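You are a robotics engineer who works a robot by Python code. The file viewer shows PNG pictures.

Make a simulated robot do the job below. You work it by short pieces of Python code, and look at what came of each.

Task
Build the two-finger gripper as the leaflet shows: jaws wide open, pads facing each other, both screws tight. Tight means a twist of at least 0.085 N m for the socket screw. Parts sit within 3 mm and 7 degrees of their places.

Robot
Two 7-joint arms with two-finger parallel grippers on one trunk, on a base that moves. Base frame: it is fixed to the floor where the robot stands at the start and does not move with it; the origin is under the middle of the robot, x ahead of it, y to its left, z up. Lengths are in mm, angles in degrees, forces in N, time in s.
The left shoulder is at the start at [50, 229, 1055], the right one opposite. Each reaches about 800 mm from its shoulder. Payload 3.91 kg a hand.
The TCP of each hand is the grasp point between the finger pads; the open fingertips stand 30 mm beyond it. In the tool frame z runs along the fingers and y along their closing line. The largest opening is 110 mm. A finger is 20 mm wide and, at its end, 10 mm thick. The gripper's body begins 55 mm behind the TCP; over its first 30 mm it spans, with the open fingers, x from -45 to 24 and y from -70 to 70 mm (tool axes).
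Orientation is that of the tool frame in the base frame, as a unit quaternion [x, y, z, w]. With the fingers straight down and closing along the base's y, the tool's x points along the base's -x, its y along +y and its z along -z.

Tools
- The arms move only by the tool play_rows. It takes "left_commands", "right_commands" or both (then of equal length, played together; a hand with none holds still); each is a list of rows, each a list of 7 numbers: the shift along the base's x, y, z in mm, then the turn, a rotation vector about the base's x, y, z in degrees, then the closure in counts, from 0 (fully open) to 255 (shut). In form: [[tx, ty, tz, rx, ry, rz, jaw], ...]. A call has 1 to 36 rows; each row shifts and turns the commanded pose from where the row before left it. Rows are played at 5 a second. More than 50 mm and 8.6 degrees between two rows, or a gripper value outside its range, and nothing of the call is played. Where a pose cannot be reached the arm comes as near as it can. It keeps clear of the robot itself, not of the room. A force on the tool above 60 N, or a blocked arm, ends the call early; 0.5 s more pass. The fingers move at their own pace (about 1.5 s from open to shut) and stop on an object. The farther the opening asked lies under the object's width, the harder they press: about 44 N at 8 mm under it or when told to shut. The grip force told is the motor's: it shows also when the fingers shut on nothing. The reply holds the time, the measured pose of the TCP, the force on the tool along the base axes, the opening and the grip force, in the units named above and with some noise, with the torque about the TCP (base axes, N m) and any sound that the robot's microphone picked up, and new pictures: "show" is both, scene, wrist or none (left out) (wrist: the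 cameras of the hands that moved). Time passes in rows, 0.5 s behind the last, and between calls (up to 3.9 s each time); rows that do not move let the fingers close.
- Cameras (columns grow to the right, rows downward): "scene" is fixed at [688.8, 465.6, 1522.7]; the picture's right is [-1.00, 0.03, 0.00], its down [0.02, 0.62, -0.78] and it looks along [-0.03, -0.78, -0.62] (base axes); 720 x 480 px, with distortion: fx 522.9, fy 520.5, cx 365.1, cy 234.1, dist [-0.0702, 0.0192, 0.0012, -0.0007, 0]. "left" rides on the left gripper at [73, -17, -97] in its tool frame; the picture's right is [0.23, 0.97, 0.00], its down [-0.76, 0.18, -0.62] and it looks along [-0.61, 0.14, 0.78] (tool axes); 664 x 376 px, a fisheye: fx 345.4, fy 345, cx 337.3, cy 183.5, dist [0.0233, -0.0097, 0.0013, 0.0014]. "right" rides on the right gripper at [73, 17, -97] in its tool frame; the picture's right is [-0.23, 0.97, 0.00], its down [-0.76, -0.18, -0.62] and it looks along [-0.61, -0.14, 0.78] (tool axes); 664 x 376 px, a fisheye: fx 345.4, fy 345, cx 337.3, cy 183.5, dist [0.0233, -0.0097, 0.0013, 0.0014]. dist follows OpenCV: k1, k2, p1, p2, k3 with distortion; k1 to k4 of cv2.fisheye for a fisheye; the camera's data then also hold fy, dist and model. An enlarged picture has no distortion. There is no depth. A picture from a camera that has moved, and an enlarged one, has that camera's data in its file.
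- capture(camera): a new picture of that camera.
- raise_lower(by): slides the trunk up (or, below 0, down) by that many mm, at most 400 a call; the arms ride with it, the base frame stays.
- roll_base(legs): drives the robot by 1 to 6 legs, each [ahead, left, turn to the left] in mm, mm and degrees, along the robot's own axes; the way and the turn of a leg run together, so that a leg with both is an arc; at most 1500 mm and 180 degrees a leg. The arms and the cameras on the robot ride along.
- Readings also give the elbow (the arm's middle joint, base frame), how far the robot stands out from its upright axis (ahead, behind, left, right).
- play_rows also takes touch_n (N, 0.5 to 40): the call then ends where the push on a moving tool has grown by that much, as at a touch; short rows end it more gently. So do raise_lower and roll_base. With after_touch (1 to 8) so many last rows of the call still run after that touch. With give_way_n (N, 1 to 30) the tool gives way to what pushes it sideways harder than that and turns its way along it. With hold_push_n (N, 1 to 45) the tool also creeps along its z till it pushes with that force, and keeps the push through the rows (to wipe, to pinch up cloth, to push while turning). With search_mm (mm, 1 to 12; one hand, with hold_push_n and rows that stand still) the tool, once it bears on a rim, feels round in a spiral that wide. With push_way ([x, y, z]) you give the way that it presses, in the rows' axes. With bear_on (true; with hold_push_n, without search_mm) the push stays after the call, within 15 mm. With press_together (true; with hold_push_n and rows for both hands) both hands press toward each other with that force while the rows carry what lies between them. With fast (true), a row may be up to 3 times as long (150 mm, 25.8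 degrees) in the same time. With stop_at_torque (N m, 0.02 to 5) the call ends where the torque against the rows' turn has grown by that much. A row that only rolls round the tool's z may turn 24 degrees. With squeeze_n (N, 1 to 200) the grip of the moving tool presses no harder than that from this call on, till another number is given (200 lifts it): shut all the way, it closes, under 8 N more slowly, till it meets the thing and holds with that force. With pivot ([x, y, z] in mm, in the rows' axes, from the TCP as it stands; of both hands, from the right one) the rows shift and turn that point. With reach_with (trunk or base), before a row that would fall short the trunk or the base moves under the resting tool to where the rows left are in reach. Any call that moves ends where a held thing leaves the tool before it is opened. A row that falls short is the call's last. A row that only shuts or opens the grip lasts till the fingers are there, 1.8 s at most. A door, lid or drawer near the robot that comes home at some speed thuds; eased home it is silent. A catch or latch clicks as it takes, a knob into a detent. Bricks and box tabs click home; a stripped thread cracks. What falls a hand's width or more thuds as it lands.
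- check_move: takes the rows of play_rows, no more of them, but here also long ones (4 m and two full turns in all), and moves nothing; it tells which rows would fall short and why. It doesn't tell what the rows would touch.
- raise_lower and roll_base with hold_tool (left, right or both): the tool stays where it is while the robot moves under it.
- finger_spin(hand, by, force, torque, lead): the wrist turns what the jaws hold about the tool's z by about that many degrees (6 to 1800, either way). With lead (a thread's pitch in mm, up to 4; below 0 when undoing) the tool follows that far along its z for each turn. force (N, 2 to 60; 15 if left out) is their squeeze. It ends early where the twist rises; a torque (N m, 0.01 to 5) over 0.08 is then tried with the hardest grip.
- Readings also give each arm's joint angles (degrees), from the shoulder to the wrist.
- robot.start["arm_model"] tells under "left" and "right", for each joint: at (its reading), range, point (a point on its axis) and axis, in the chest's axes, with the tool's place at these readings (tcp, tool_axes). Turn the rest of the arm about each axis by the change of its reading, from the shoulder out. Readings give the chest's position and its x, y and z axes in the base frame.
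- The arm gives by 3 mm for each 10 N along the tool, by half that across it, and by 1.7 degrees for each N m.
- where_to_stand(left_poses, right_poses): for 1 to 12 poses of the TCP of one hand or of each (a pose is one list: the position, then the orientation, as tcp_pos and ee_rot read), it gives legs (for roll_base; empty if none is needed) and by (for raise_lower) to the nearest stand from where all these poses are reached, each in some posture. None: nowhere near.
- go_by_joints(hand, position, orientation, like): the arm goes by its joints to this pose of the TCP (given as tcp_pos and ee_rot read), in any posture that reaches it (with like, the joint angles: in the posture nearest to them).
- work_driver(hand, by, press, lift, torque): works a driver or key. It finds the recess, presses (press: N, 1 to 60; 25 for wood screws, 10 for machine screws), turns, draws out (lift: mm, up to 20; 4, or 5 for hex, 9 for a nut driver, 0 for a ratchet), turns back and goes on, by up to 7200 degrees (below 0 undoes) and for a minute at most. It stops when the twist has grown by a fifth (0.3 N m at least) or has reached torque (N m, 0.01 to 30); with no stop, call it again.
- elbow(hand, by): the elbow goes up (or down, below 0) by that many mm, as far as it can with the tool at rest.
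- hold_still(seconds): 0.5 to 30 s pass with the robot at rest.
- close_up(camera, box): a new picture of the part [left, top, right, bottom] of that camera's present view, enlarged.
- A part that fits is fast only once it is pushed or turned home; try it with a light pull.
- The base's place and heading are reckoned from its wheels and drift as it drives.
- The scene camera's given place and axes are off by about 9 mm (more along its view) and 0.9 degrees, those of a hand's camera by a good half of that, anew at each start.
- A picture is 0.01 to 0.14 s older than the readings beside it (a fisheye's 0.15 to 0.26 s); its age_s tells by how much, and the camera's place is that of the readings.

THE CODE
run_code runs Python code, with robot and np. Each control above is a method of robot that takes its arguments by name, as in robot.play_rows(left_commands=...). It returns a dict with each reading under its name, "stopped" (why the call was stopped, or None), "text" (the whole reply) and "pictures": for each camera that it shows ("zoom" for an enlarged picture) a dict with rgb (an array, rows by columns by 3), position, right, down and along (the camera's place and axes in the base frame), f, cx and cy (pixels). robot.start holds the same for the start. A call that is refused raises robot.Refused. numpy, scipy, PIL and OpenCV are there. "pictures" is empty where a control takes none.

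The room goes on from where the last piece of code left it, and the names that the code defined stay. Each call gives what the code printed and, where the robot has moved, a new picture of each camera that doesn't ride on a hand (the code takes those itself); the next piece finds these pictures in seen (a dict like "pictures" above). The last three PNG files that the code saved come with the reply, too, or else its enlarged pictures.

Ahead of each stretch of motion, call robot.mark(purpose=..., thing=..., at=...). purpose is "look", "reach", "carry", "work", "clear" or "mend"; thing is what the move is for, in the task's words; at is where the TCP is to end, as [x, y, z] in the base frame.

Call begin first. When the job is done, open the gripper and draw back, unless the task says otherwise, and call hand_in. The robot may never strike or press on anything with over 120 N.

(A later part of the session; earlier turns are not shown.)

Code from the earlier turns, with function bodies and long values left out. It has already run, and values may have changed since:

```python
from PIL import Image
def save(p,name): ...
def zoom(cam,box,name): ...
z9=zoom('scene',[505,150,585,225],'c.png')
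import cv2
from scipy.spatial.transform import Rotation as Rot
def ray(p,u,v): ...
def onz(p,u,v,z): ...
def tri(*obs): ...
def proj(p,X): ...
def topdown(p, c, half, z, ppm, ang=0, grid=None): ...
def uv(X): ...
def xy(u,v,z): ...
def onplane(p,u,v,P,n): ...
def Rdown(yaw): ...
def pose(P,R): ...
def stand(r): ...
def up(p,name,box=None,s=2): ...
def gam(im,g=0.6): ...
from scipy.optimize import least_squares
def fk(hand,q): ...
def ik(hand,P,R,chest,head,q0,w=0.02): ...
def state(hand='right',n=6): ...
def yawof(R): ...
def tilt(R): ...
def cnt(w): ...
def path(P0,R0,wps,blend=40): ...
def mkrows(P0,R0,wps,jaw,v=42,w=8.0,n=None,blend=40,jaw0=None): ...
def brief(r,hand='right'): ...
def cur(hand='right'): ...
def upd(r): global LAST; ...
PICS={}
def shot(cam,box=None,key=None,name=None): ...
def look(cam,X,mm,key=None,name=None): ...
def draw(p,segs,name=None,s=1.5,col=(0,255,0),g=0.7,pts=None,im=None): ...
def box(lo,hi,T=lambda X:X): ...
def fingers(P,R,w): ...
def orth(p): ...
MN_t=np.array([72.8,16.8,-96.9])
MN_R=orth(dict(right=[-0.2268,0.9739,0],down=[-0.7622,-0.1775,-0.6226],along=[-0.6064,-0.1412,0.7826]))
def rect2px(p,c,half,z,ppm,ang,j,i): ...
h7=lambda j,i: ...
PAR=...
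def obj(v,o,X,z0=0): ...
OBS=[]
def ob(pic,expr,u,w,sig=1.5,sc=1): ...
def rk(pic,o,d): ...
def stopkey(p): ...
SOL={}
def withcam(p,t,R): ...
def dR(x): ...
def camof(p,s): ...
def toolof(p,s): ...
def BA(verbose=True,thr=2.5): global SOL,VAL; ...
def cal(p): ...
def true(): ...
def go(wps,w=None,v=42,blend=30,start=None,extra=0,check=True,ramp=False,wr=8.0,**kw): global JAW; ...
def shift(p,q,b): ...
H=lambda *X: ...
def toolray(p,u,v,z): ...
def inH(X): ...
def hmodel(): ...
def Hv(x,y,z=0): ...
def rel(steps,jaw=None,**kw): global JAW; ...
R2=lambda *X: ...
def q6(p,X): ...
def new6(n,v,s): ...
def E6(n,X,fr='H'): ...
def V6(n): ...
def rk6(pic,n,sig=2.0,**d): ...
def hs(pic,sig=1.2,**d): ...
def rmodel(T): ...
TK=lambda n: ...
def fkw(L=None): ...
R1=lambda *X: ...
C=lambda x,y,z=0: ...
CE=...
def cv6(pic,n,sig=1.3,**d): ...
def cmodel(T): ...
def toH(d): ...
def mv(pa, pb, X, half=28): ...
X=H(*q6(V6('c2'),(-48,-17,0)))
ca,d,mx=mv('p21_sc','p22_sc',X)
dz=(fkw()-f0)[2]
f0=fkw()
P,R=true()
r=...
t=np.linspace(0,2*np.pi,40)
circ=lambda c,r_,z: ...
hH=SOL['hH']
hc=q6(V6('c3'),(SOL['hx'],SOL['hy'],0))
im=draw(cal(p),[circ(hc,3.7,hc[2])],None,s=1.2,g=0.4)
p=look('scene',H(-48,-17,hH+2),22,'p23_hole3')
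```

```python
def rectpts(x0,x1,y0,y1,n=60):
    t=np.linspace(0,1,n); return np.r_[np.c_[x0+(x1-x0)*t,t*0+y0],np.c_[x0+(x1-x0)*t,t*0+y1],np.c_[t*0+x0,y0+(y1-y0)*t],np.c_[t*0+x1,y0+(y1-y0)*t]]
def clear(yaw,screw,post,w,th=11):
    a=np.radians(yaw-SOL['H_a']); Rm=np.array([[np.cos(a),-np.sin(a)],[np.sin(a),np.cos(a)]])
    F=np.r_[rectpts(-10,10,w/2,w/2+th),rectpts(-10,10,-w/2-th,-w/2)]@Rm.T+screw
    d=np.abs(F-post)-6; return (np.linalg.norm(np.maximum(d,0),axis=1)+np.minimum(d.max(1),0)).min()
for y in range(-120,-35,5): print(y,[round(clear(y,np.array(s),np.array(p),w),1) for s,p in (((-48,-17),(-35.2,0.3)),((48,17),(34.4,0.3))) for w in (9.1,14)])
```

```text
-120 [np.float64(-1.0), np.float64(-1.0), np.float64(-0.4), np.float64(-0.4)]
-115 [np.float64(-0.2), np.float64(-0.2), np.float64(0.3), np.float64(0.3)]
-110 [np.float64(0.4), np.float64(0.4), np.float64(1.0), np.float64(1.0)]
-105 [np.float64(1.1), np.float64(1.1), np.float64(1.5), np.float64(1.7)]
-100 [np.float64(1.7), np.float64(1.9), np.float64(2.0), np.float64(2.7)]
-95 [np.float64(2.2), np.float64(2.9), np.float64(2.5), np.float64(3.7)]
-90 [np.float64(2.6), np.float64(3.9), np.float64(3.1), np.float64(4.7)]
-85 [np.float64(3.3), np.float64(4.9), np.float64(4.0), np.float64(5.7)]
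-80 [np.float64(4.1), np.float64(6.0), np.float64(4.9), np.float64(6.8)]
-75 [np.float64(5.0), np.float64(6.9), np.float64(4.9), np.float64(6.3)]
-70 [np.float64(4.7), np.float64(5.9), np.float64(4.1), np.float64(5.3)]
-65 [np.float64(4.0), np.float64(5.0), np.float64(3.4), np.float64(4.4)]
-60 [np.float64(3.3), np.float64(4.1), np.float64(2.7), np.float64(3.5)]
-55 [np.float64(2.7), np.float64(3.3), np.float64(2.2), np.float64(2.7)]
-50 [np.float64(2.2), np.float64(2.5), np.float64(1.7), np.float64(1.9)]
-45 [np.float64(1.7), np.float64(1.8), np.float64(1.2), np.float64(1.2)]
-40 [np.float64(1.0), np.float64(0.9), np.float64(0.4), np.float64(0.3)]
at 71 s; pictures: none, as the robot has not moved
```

```python
P,R=true(); zt=SOL['zt']
SB=np.array([SOL['SB_x'],SOL['SB_y'],zt+SOL['S_z']]); print(SB)
robot.mark(purpose='reach',thing='screw',at=list(SB+[0,0,29]))
JAW=cnt(66)
rows=mkrows(P,R,[(P+[0,0,55],R),(SB+[0,0,85],Rdown(-50)),(SB+[0,0,29],Rdown(-50))],cnt(26),v=42,blend=25)
for i in range(4): rows[i][6]=cnt(66)
rows+=[[0,0,0,0,0,0,cnt(26)]]*2; JAW=cnt(26)
t=robot.check_move(right_commands=rows)['text']; print(len(rows),t)
if 'short' not in t:
    r=upd(robot.play_rows(right_commands=rows)); brief(r)
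    p=look('right',SB,75,'p24_r'); Image.fromarray(gam(p['rgb'],0.7)).save('a.png')
    p=look('scene',SB,60,'p24_sc'); Image.fromarray(gam(p['rgb'],0.7)).save('b.png')
    p=look('scene',H(0,0,hH+5),90,'p24_h'); Image.fromarray(gam(p['rgb'],0.7)).save('c.png')
```

```text
[ 319.83 -438.7   865.01]
20 every row is in reach
t 74.9 stop None P [319.5, -439.4, 893.5] yaw -50.16 tilt [ 0.21 -0.1 ] F [0.3, -0.3, 0.0] M [0.0, 0.01, -0.02] w 26.1 gf 0.1 q [96.8, 136.8, -107.2, 125.2, -101.4, 82.6, -140.4] elbow [ 260. -259. 1125.]
   > right joints allow a turn about the tool's z of: [320.0, -30.0]
at 75 s; pictures: scene, a.png, b.png, c.png
```

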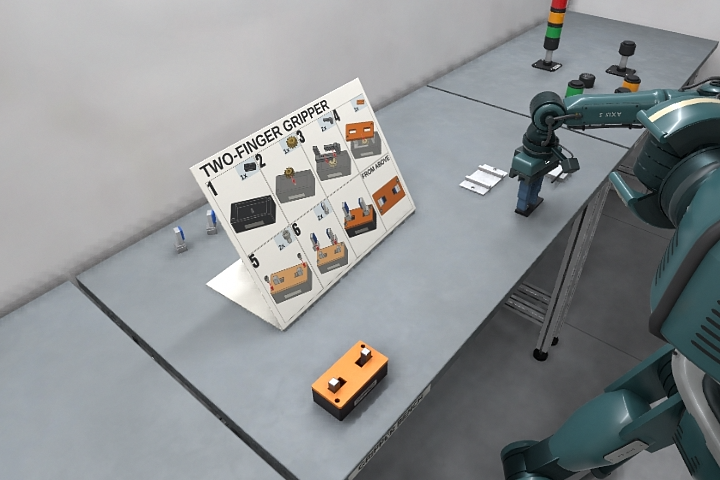

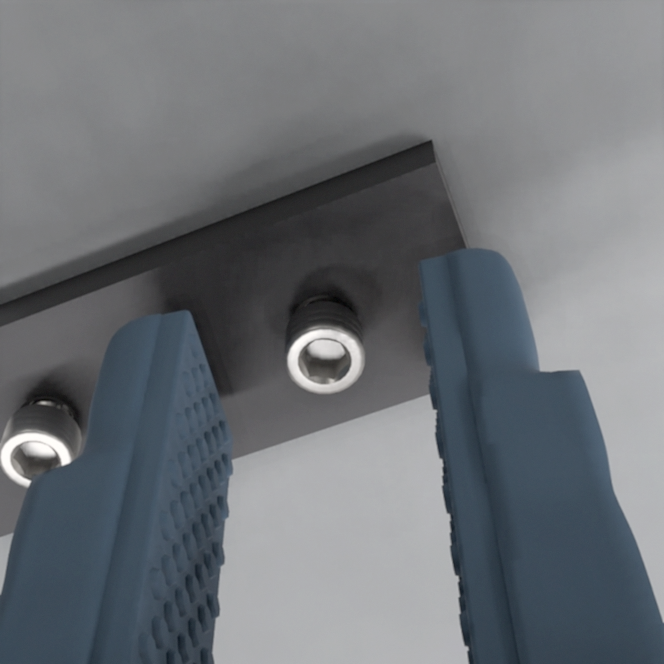

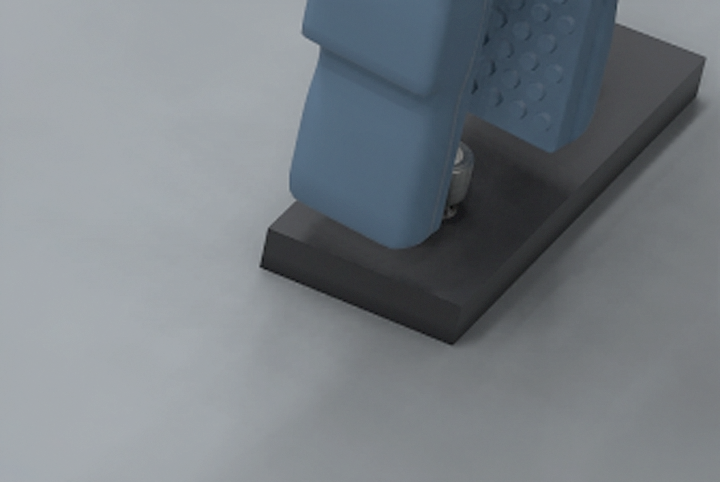

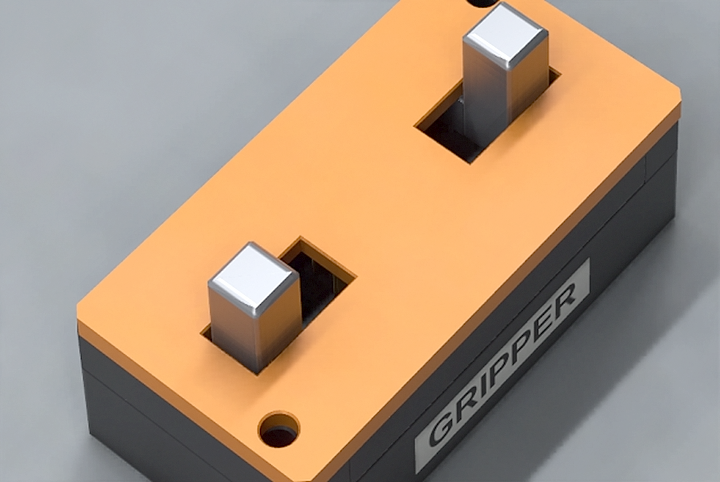

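```python
PAR.update(B_x=(322,20),B_y=(-410,20),B_a=(-131.2,2),bh=(6,2),bw=(30,5),bl=(80,10))
ob('p24_r','(SB_x,SB_y,zt+S_z)',326,359); ob('p24_r','(SA_x,SA_y,zt+S_z)',35,457,2); ob('p24_r','B(0,0,0)',431,140); ob('p24_r','B(0,0,bh)',436,162)
ob('p24_r','F(1,1)',419,261);ob('p24_r','F(1,-1)',190,310);ob('p24_r','F(-1,-1)',232,445,2.5)
for e,a in [('B(0,0,0)',(453,345)),('B(0,0,bh)',(457,305)),('B(0,bw,0)',(260,266)),('B(0,bw,bh)',(269,228)),('B(bl,0,bh)',(706,57)),('B(bl,0,0)',(698,92)),('F(1,-1)',(553,154)),('F(1,1)',(441,229))]: ob('p24_sc',e,*a,2)
for e,a in [('B(0,0,0)',(243,433)),('B(0,0,bh)',(247,415)),('B(0,bw,0)',(161,400)),('B(0,bw,bh)',(164,384)),('B(bl,0,bh)',(349,312))]: ob('z9',e,*a,1.5)
BA(False,thr=3.2)
zt=SOL['zt']; SB=np.array([SOL['SB_x'],SOL['SB_y'],zt+SOL['S_z']]); SA=np.array([SOL['SA_x'],SOL['SA_y'],zt+SOL['S_z']])
P,R=true(); e=R.inv().apply(SB-P); print(SB,SA,{k:round(float(SOL[k]),2) for k in('S_z','bh','bw','bl','zt')},'head top in tool',e)
p=cal('p24_r'); print('dia',np.linalg.norm(onz(p,286,359,SB[2]-0.7)-onz(p,366,359,SB[2]-0.7)))
t=np.linspace(0,2*np.pi,40); cw=lambda c,r_,z:np.c_[c[0]+r_*np.cos(t),c[1]+r_*np.sin(t),t*0+z]
up(z9,'b.png',[190,260,330,400],6)
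draw(cal('p24_r'),[cw(SB,5,SB[2]),cw(SB,5,SB[2]-6),cw(SB,3.3,zt+SOL['bh'])],'a.png',s=1.6)
```

```text
off p12_h H(-Hx+2,-Hy,0) [4.09 0.04]
  off p16_h H(Hx-2,-Hy,hH) [-3.85  0.34]
[ 319.94 -439.24  864.65] [ 293.04 -469.59  864.65] {'S_z': 14.36, 'bh': 6.64, 'bw': 29.84, 'bl': 80.31, 'zt': 850.29} head top in tool [-0.37  0.49 29.38]
dia 9.837460387631152
at 75 s; pictures: b.png, a.png
```

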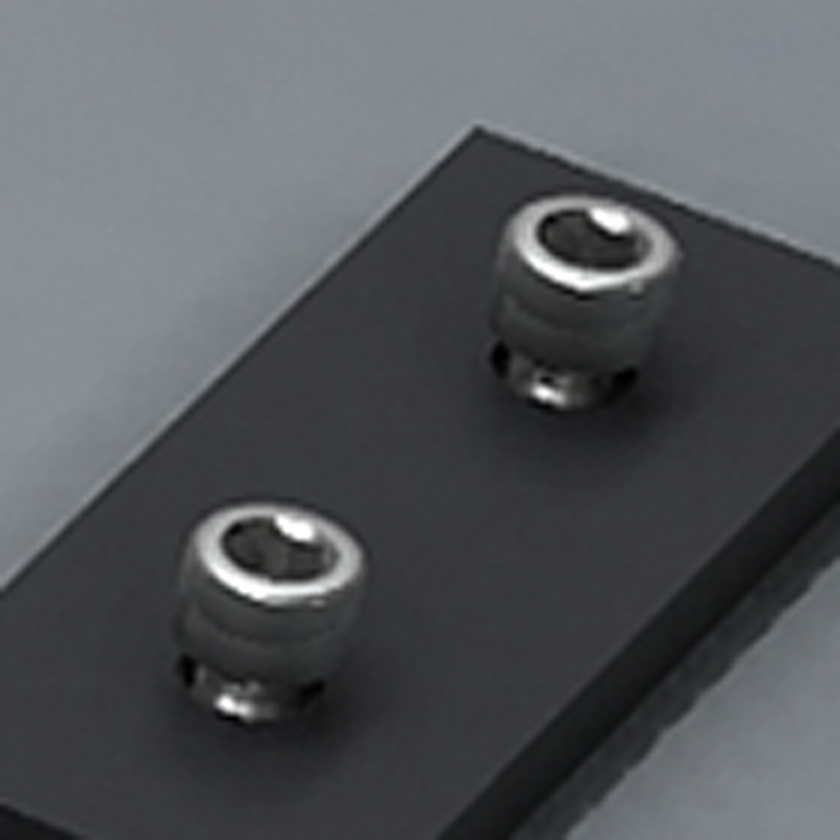

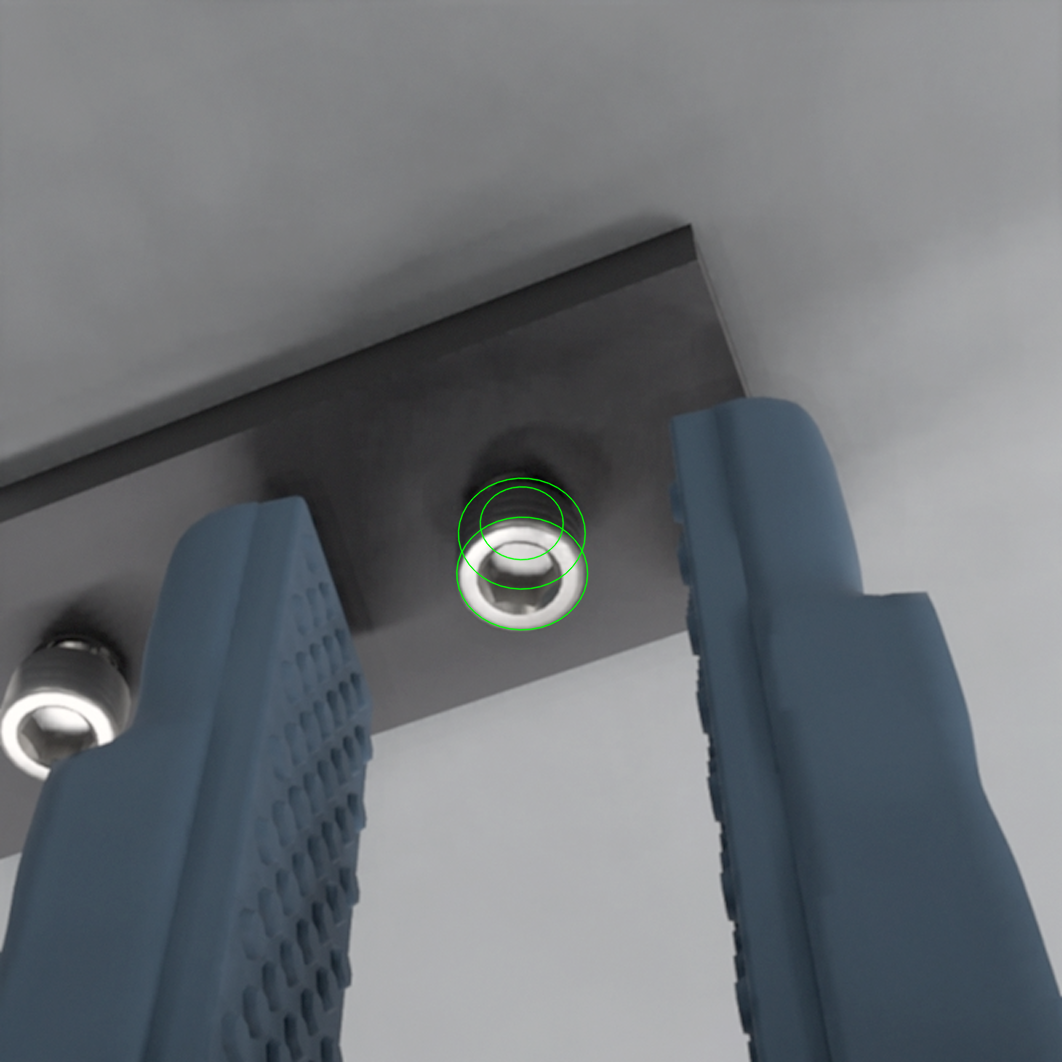

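```python
f0=fkw()
d=R.apply([e[0],e[1],5.4])
robot.mark(purpose='reach',thing='screw',at=list(P+d))
r=rel([(*(d*0.6),0,0,0,cnt(21)),(*(d*0.4),0,0,0,cnt(17)),(0,0,0,0,0,0,255),(0,0,0,0,0,0,255),(0,0,0,0,0,0,255)])
print('moved',R.inv().apply(fkw()-f0)); P=P+fkw()-f0
SBX=[300,115,380,195]
p=shot('right',SBX,'p25_r'); Image.fromarray(gam(p['rgb'],0.7)).save('a.png')
```

```text
t 76.5 stop None P [321.4, -439.0, 889.6] yaw -49.65 tilt [ 0.06 -0.15] F [-0.3, -0.1, 0.9] M [0.04, 0.02, -0.02] w 8.4 gf 44.3 q [96.8, 136.3, -108.1, 124.9, -101.8, 81.8, -140.5] elbow [ 264. -260. 1124.]
   > right joints allow a turn about the tool's z of: [320.0, -30.0]
moved [-1.11  1.5   4.28]
at 77 s; pictures: scene, a.png
```

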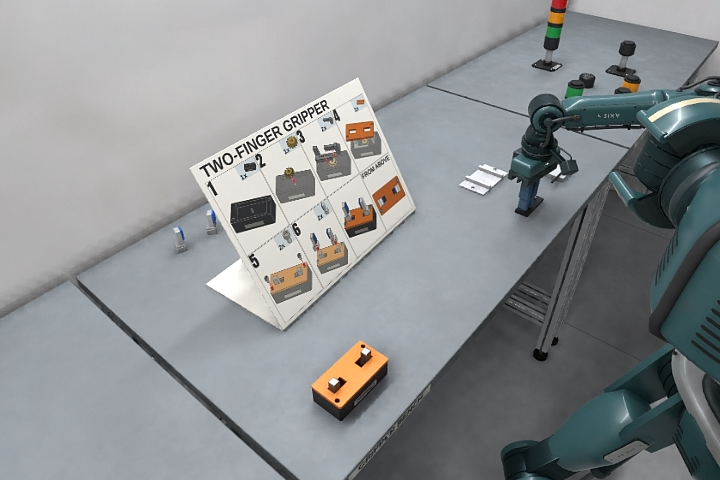

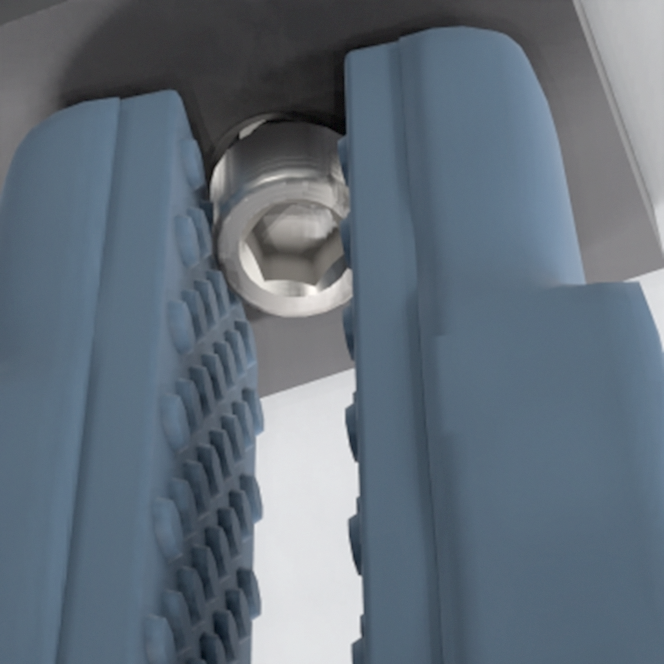

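```python
f0=fkw()
robot.mark(purpose='carry',thing='screw',at=list(H(-48,-17,36.3+3+40)))
r=rel([(0,0,2),(0,0,4),(0,0,6),(0,0,6),(0,0,3)])
P=P+fkw()-f0
p=shot('right',SBX,'p26_r'); Image.fromarray(gam(p['rgb'],0.7)).save('a.png')
p=look('scene',P-[0,0,30],40,'p26_sc'); Image.fromarray(gam(p['rgb'],0.7)).save('b.png')
print(toolray('p25_r',293,248,25.1),toolray('p26_r',293,248,25.1))
```

```text
t 78.0 stop None P [319.9, -438.7, 910.1] yaw -49.65 tilt [0. 0.] F [0.8, 0.2, 0.0] M [-0.04, -0.02, -0.02] w 8.4 gf 43.9 q [95.3, 136.5, -102.5, 126.1, -98.4, 85.1, -140.4] elbow [ 262. -260. 1127.]
   > right joints allow a turn about the tool's z of: [320.0, -30.0]
[ 0.6  -0.29 25.1 ] [ 0.6  -0.29 25.1 ]
at 78 s; pictures: scene, a.png, b.png
```

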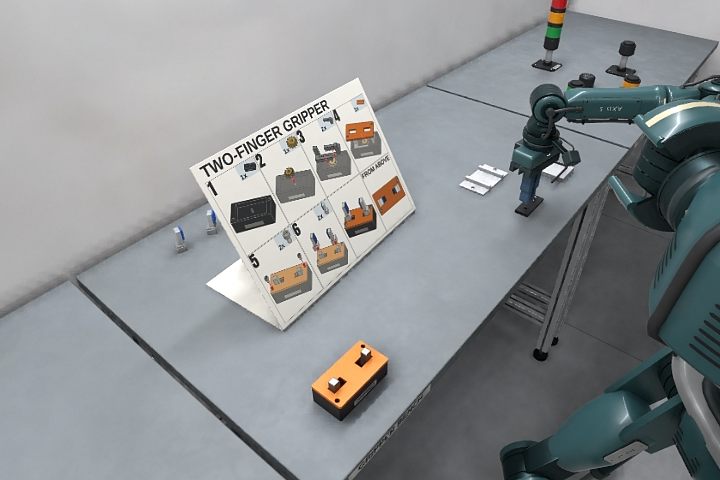

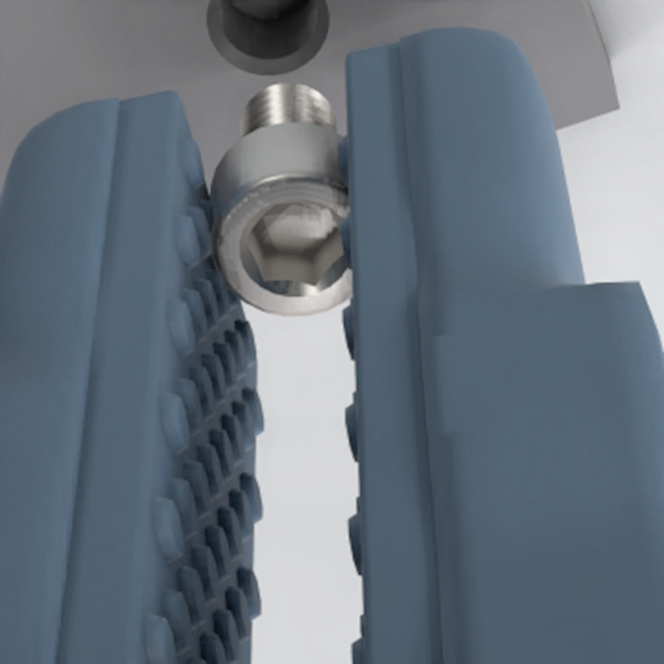

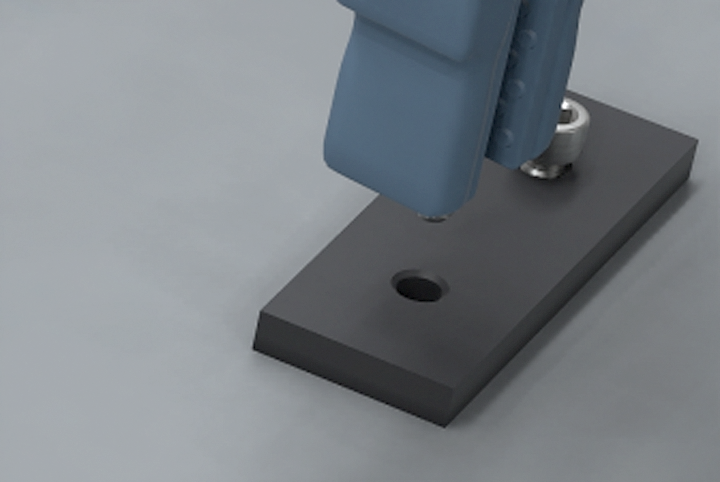

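```python
def toolcam(p):
    p=PICS[p] if isinstance(p,str) else p
    return withcam(p,MN_t+SOL['mt'][:3],MN_R*dR(SOL['mt'][3:]))
c0=(0.6,-0.29)
draw(toolcam('p26_r'),[cw(c0,4.4,25.1),cw(c0,5,25.7),cw(c0,5,31.1),cw(c0,3,38.4),cw(c0,2.4,39.1)],'a.png',s=1.5)
hH=SOL['hH']; zc=hH+5
Rs=Rdown(-50)
tgt=H(-48.07,-17,zc+4.5+39.1)-Rs.apply([0.6,-0.29,0])
robot.mark(purpose='carry',thing='screw',at=list(tgt))
r=go([(P+[15,20,30],Rs),(H(30,-45,zc+62),Rs),(tgt+[0,0,20],Rs),(tgt,Rs)],v=32,blend=20,extra=2,start=(P,cur()[1]))
if not r['stopped']:
    p=look('right',H(-35,-8,zc+5),85,'p27_r'); Image.fromarray(gam(p['rgb'],0.7)).save('b.png')
    p=look('scene',H(-40,-12,zc),50,'p27_sc'); Image.fromarray(gam(p['rgb'],0.7)).save('c.png')
```

```text
t 83.1 stop None P [716.7, 45.3, 931.0] yaw -50.05 tilt [ 0.01 -0.26] F [0.1, -0.2, -0.5] M [-0.03, 0.02, 0.01] w 8.4 gf 44.1 q [91.1, 14.2, -97.5, 73.7, -87.0, 83.6, -70.9] elbow [ 545.  206. 1157.]
   > right joints allow a turn about the tool's z of: [240.0, -100.0]
at 83 s; pictures: scene, a.png, b.png, c.png
```

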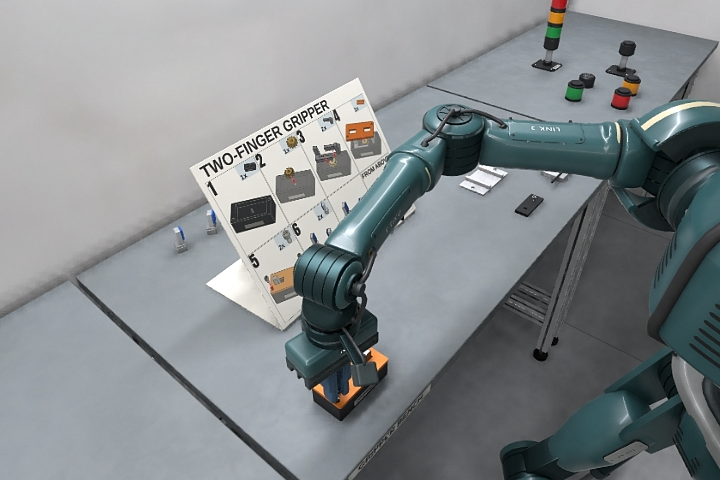

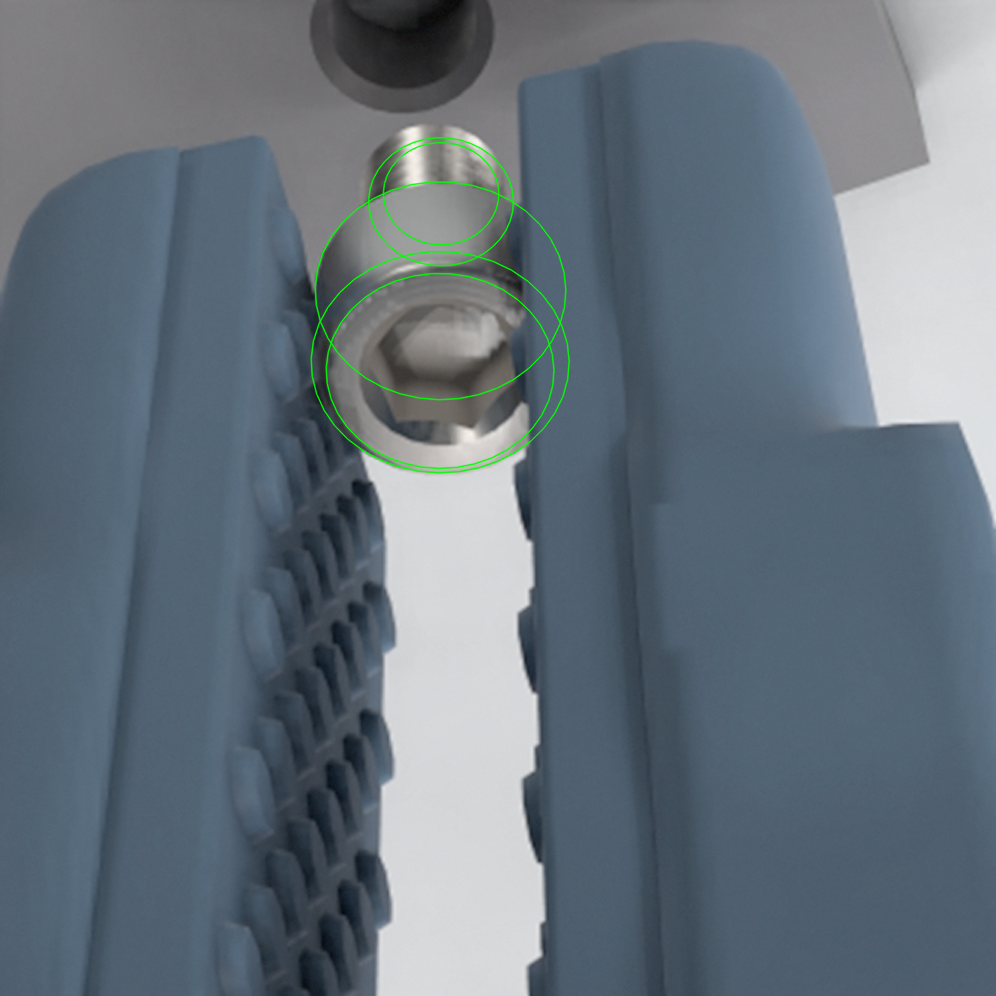

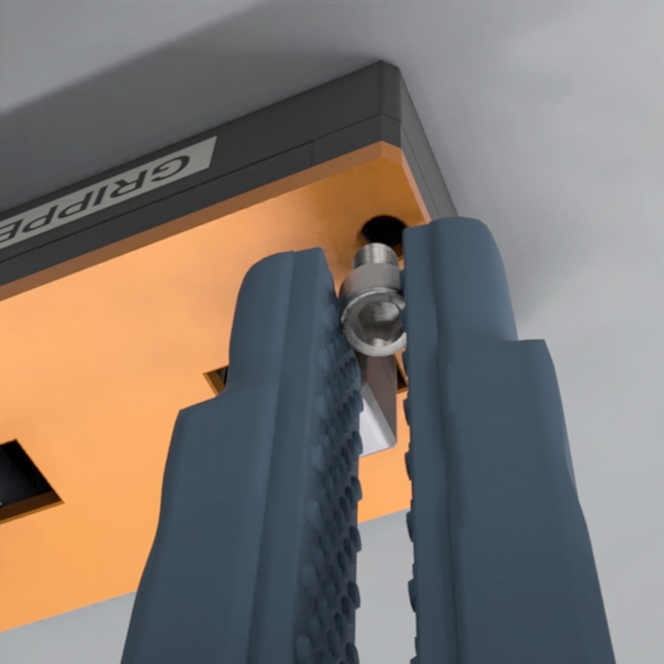

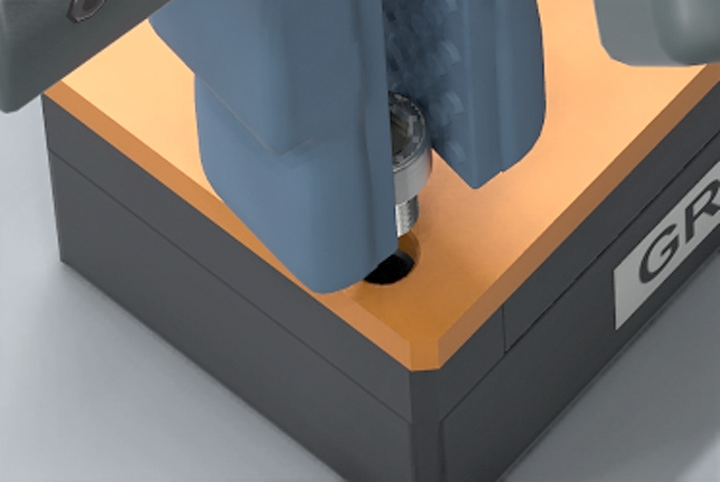

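```python
CE.update(cLF2='(-Hx+2,-Hy,0)',cLF20='(-Hx+2,-Hy,-ct)',cRF2='(Hx,-Hy+2,0)',cRB='(Hx-2,Hy,0)',cRB2='(Hx,Hy-2,0)')
cv6('p27_r','c3',1.5,cLF2=(381,156),cLF=(401,165),LiF=(203,373),RiF=(16,438),RiB=(64,503))
ob('p27_r','H(-Hx+2,-Hy,0)',381,59); ob('p27_r','H(-Hx,-Hy+2,0)',399,68); ob('p27_r','H(-px,-Hy,hH-pd)',312,167); ob('p27_r','F(1,1)',403,229); ob('p27_r','F(1,-1)',322,247)
cv6('p27_sc','c3',2,cLF=(412,339),cLF2=(439,338),cLF0=(412,371),cLF20=(440,369))
ob('p27_sc','H(-Hx,Hy-2,0)',61,261,2); ob('p27_sc','H(-px,-Hy,hH-pd)',504,351,2); ob('p27_sc','F(1,-1)',474,189,2.5); ob('p27_sc','F(1,1)',398,250,2.5)
BA(False,thr=3.3)
P,R=true(); c3=V6('c3'); print(c3,inH(P),tilt(R))
for X in [(0.6,-0.29,25.1),(0.6,-0.4,40.1),(1.1,-0.4,39.1)]: print(inH(P+R.apply(X)))
Tt=lambda L:[R.apply(l)+P for l in L]
M=Tt([cw(c0,5,25.7),cw(c0,5,31.1),cw(c0,3,39.4),cw(c0,2.4,40.1)])
hc=q6(c3,(-SOL['hx'],-SOL['hy'],0))
p=look('scene',H(-48,-17,zc+5),24,'p27_sc2'); draw(cal(p),M+[circ(hc,3.8,hc[2])],'a.png',s=1.5)
p=shot('right',[300,100,380,180],'p27_r2'); draw(cal(p),M+[circ(hc,3.8,hc[2])],'b.png',s=1.5)
```

```text
off p12_h H(-Hx+2,-Hy,0) [4.1  0.05]
  off p27_r H(-px,-Hy,hH-pd) [  1.28 -24.53]
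[-0.4  -0.71 36.62  0.1   0.    0.  ] [-47.67 -16.74  81.17] [-0.04 -0.26]
[-47.38 -17.32  56.07]
[-47.21 -17.29  41.07]
[-47.29 -17.79  42.07]
at 83 s; pictures: a.png, b.png
```

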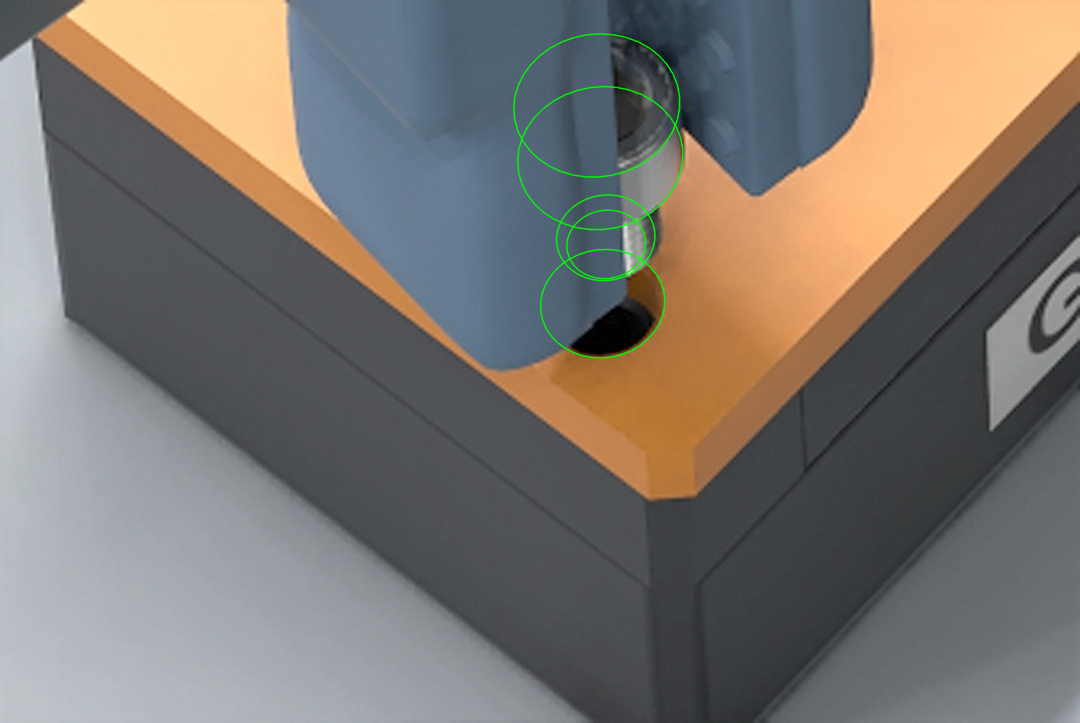

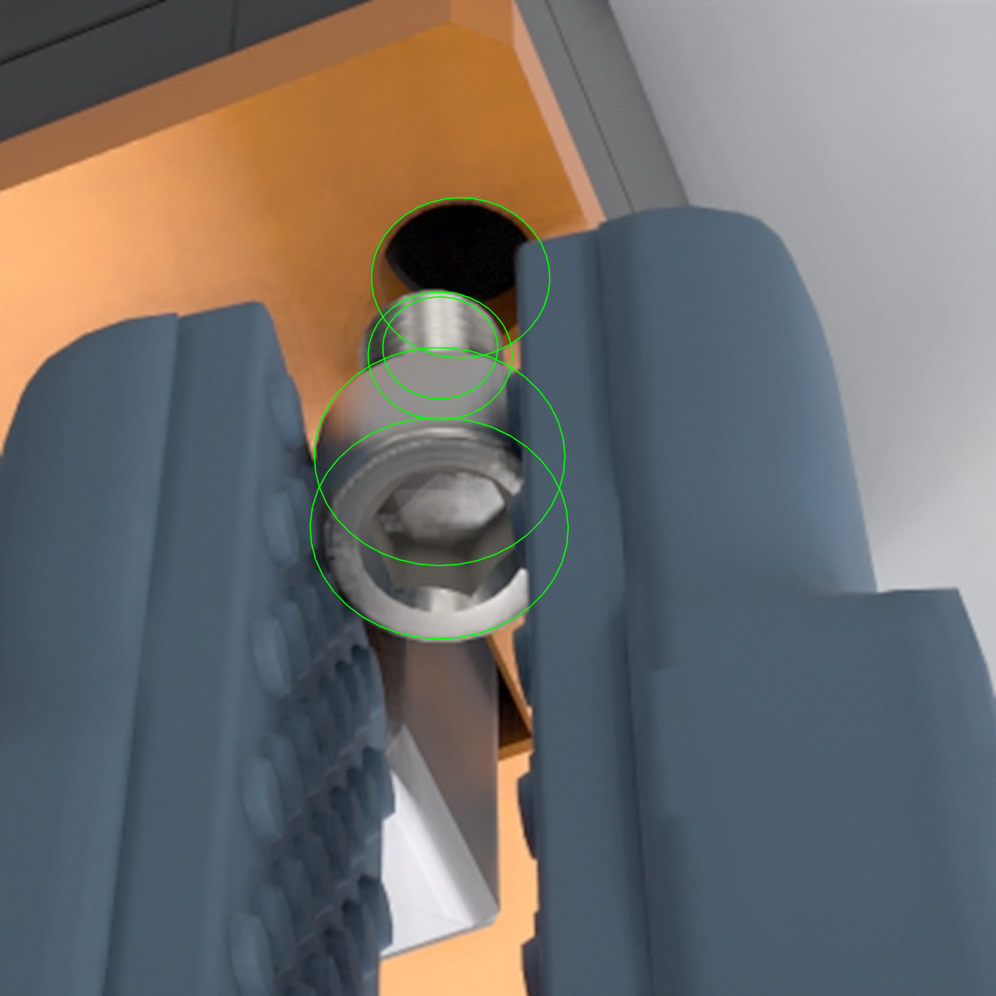

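```python
OBS[:]=[o for o in OBS if not (o[0]=='p27_r' and 'hH-pd' in o[5])]
f0=fkw(); want=np.array([-1.15,0.1,-3.0]); tip0=np.array([-47.0,-17.4,41.2])
r=rel([Hv(*(want*[1,1,0.5])),Hv(0,0,want[2]*0.5),(0,0,0)])
got=toH(fkw()-f0); print('moved',got)
rest=want-got; rest[2]=0
r=rel([Hv(*rest)+[0,0,-0.5]]+[(0,0,-1)]*9,touch_n=3.5)
got=toH(fkw()-f0); print('moved',got,'tip',tip0+got)
p=look('scene',H(-48,-17,zc+5),30,'p28_sc'); Image.fromarray(gam(p['rgb'],0.7)).save('a.png')
p=shot('right',[300,100,380,180],'p28_r'); Image.fromarray(gam(p['rgb'],0.7)).save('b.png')
```

```text
t 83.8 stop None P [718.0, 45.4, 929.2] yaw -50.05 tilt [ 0.11 -0.3 ] F [-0.2, -0.2, 0.5] M [0.05, -0.01, 0.01] w 8.4 gf 43.6 q [90.9, 14.0, -97.6, 73.4, -87.2, 83.4, -71.0] elbow [ 546.  207. 1153.]
   > right joints allow a turn about the tool's z of: [240.0, -100.0]
moved [-0.9   0.29 -2.1 ]
t 86.5 stop stopped in row 10 (right hand): the force on the tool changed by as much as was asked; the commanded pose now lies on the row's line, as far along as the tool got P [719.2, 46.7, 921.0] yaw -50.05 tilt [ 0.11 -0.3 ] F [0.1, 0.3, 0.2] M [0.0, -0.01, 0.0] w 8.4 gf 44.0 q [90.2, 13.7, -97.9, 72.9, -87.6, 82.7, -71.2] elbow [ 540.  205. 1151.]
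   > right joints allow a turn about the tool's z of: [240.0, -100.0]
   > stopped in row 10 (right hand): the force on the tool changed by as much as was asked; the commanded pose now lies on the row's line, as far along as the tool got
moved [-2.12  0.01 -9.29] tip [-49.12 -17.39  31.91]
at 86 s; pictures: scene, a.png, b.png
```

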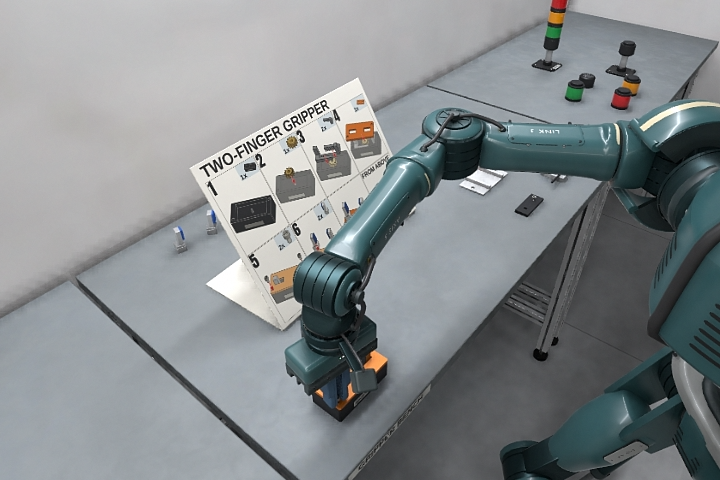

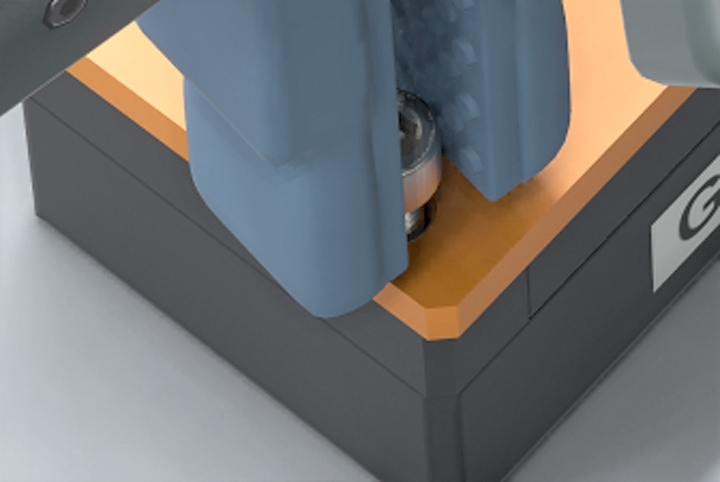

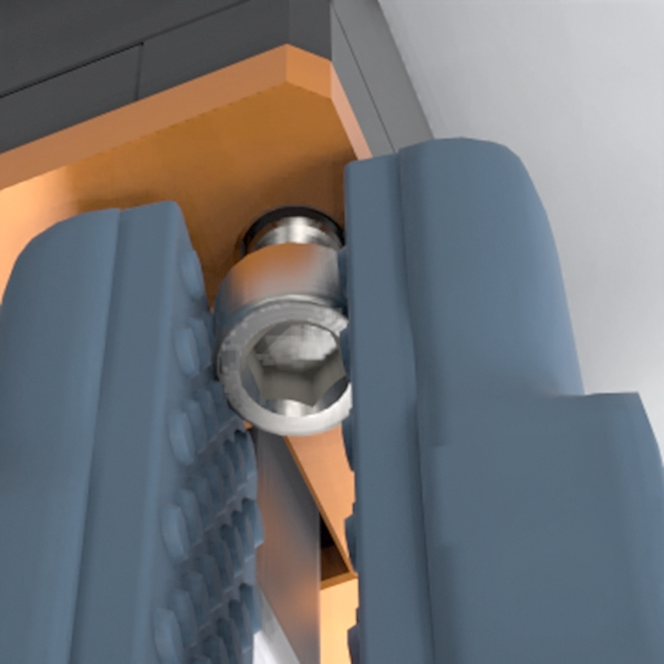

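```python
new6('c4',(-0.4,-0.7,36.6,0.1,0,0),(1,1,0.3,0.7,0.05,0.05))
cv6('p28_r','c4',2.5,cLF2=(285,82),cLF=(331,99),cLF20=(289,43),cLF0=(331,61)); ob('p28_r','H(-px,-Hy,hH-pd)',141,43,2.5); ob('p28_r','F(1,1)',343,164,2.5); ob('p28_r','F(1,-1)',180,201,2.5)
cv6('p28_sc','c4',2,cLF=(427,308),cLF2=(458,307),cLF0=(426,340),cLF20=(458,339))
ob('p28_sc','H(-Hx,Hy-2,0)',37,214,2); ob('p28_sc','H(-px,-Hy,hH-pd)',529,319,2); ob('p28_sc','F(1,-1)',492,203,2.5); ob('p28_sc','F(1,1)',409,269,2.5)
BA(False,thr=3.3)
P,R=true(); print(V6('c4'),inH(P),tilt(R))
for X in [(0,0,28),(0.6,-0.29,25.1),(0.6,-0.5,40.1)]: print(inH(P+R.apply(X)))
X=H(-48,-17,zc+3); pa=PICS['p27_sc2']; 
X=P+R.apply([9.66,-5.1,30]); print(X)
for X in [H(-54,26,0),H(-41.8,-28,21.4)]: print(mv('p27_sc','p28_sc',X,20))
```

```text
off p28_r H(-px,-Hy,hH-pd) [-12.45   9.47]
  off p28_sc H(-Hx,Hy-2,0) [ 7.06 -9.87]
  off p28_sc H(-px,-Hy,hH-pd) [  6.82 -11.03]
[-1.57 -1.3  36.26  0.03 -0.01  0.01] [-49.29 -16.67  71.02] [ 0.02 -0.31]
[-49.18 -16.57  43.02]
[-49.   -17.22  45.92]
[-48.73 -17.19  30.92]
[708.48  50.54 891.23]
(array([ 59.64, 261.64]), array([-6.76, 11.08], dtype=float32), 0.9978593587875366)
(array([506.05, 352.2 ]), array([-5.61, 12.44], dtype=float32), 0.8959505558013916)
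at 86 s; pictures: none, as the robot has not moved
```

```python
# the housing has moved: drop the last stop's points from the global fit
OBS[:]=[o for o in OBS if not o[0].startswith('p28')]
for k in 'xyzABC': PAR.pop('c4'+k)
BA(False,thr=5)
def roll(deg,n=None):
    z=cur()[1].as_matrix()[:,2]; n=n or int(np.ceil(abs(deg)/22.))
    return [(0,0,0,*(z*deg/n),JAW)]*n
robot.mark(purpose='work',thing='screw',at=list(cur()[0]))
f0=fkw(); JAW=255
r=rel([(0,0,-0.9)]+roll(50,4)+[(0,0,0)]*3)
print('moved',toH(fkw()-f0))
p=look('scene',H(0,0,hH),100,'p29_sc'); Image.fromarray(gam(p['rgb'],0.7)).save('a.png')
p=shot('right',[300,100,380,180],'p29_r'); Image.fromarray(gam(p['rgb'],0.7)).save('b.png')
```

```text
t 88.1 stop None P [718.5, 46.0, 920.2] yaw -100.14 tilt [ 0.07 -0.09] F [-1.4, 1.1, 2.7] M [0.06, 0.07, 0.02] w 8.4 gf 43.6 q [90.2, 13.9, -98.0, 73.2, -87.6, 82.5, -21.0] elbow [ 545.  208. 1150.]
   > right joints allow a turn about the tool's z of: [190.0, -150.0]
moved [ 0.93 -0.15 -0.44]
at 88 s; pictures: scene, a.png, b.png
```

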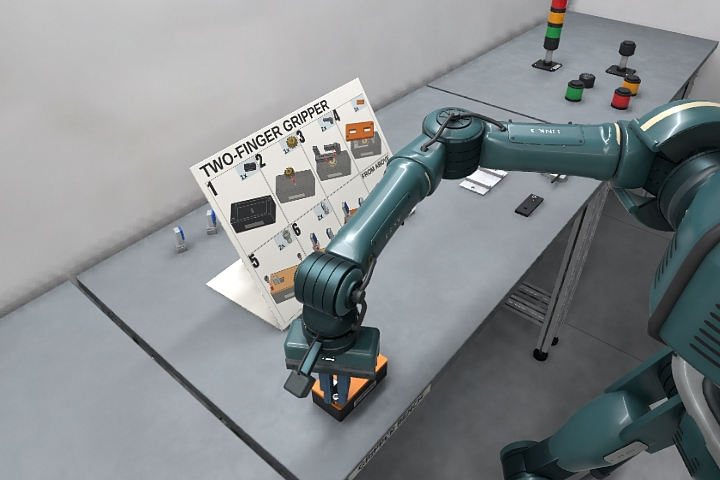

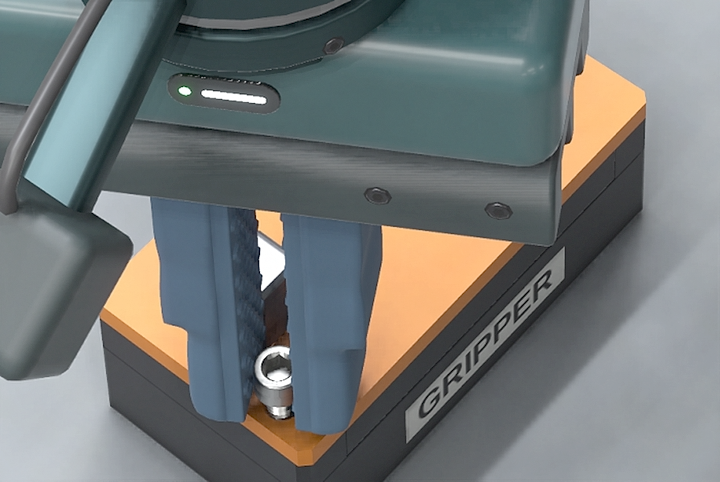

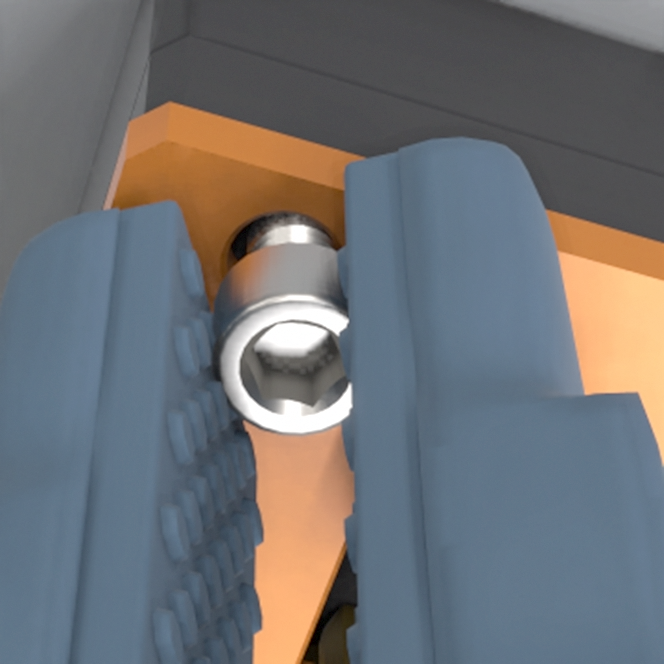

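```python
H0=dict(SOL)
def Href(*X): return obj(H0,'H',X)
HP=np.zeros(3)   # housing's shift in its first frame: x, y, turn
def Hn(x,y,z,hp=None):
    hp=HP if hp is None else hp; a=np.radians(hp[2]); return Href(hp[0]+x*np.cos(a)-y*np.sin(a),hp[1]+x*np.sin(a)+y*np.cos(a),z)
def inHn(X):
    d=Rot.from_euler('z',-H0['H_a'],degrees=True).apply(np.array(X)-Href(0,0,0))-[HP[0],HP[1],0]; return Rot.from_euler('z',-HP[2],degrees=True).apply(d)
gray=lambda p:cv2.cvtColor(np.asarray(p['rgb']).astype('uint8'),cv2.COLOR_RGB2GRAY).astype('float32')
TP=[(-18,-27.8,11),(0,-27.8,11),(18,-27.8,11),(-54,25.8,0),(52,-27.8,0),(-53,-26.8,0)]
def track(key=None,update=True,verbose=True):
    global HP
    p=cal(look('scene',Hn(0,0,15),105,key)); a=cal('z7'); A=gray(a); B=gray(p); s=p['f']/a['f']; obs=[]
    for X in TP:
        ca=proj(a,Href(*X))[0]; cb=proj(p,Hn(*X))[0]; h=20; m=22
        T_=cv2.getRectSubPix(A,(2*h,2*h),tuple(map(float,ca)))
        M=np.array([[s,0,cb[0]-s*(h+m-0.5)],[0,s,cb[1]-s*(h+m-0.5)]]); W=cv2.warpAffine(B,M,(2*(h+m),2*(h+m)),flags=cv2.INTER_CUBIC|cv2.WARP_INVERSE_MAP)
        R_=cv2.matchTemplate(W,T_,cv2.TM_CCOEFF_NORMED); _,mx,_,(j,i)=cv2.minMaxLoc(R_)
        if mx>0.85 and 0<i<2*m and 0<j<2*m:
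            sub=lambda l,c,r:0.5*(l-r)/(l-2*c+r)
            obs.append((X,cb+s*np.array([j-m+sub(*R_[i,j-1:j+2]),i-m+sub(*R_[i-1:i+2,j])])))
    if len(obs)<2: print('track: too few',len(obs)); return p
    r=least_squares(lambda hp:np.concatenate([proj(p,Hn(*X,hp))[0]-q for X,q in obs]),HP+0.01,loss='soft_l1',f_scale=0.5)
    if update: HP=r.x
    if verbose: print('housing',r.x,'n',len(obs),'rms px',np.sqrt((r.fun**2).mean()).round(2))
    return p
track()
print('tcp in housing',inHn(true()[0]))
```

```text
housing [-1.58 -0.34 -0.01] n 5 rms px 0.28
tcp in housing [-48.19 -16.2   70.39]
at 88 s; pictures: 338_zoom.png
```

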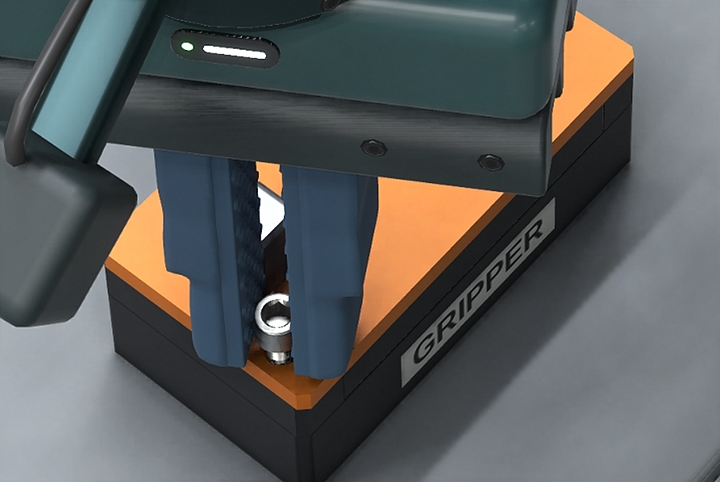

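```python
OPEN=cnt(15)
def strokes(n,first=(0,0,0),dz=0.145,ang=52,**kw):
    z=cur()[1].as_matrix()[:,2]; y0=yawof(cur()[1]); rows=[]
    for i in range(n):
        back=(YAW0-y0) if i==0 else ang
        rows+=[(0,0,0,0,0,0,OPEN)]+[(0,0,0,*(-z*back/3),OPEN)]*3
        rows+=[(*(np.array(first)*(i==0)+[0,0,-dz]),0,0,0,OPEN),(0,0,0,0,0,0,255)]+[(0,0,0,*(z*ang/3),255)]*3+[(0,0,0,0,0,0,255)]
    return rel(rows+[(0,0,0,0,0,0,255)]*2,**kw)
YAW0=-49.
R=cur()[1]; f0=fkw()
r=strokes(3,first=R.apply([0.5,-0.3,0]))
print('moved',toH(fkw()-f0))
track()
p=look('scene',Hn(-48,-17,zc+5),30,'p30_sc'); Image.fromarray(gam(p['rgb'],0.7)).save('a.png')
p=shot('right',[300,100,380,180],'p30_r'); Image.fromarray(gam(p['rgb'],0.7)).save('b.png')
```

```text
t 97.2 stop None P [717.6, 47.2, 921.1] yaw -101.03 tilt [ 0.07 -0.09] F [-0.1, -1.5, 0.5] M [-0.02, -0.02, 0.0] w 8.8 gf 44.0 q [89.5, 13.8, -97.2, 72.9, -88.4, 82.9, -20.2] elbow [ 545.  206. 1148.]
   > right joints allow a turn about the tool's z of: [190.0, -150.0]
moved [-0.74  2.06 -0.29]
housing [-1.39  0.02 -0.43] n 5 rms px 0.26
at 97 s; pictures: scene, a.png, b.png
```

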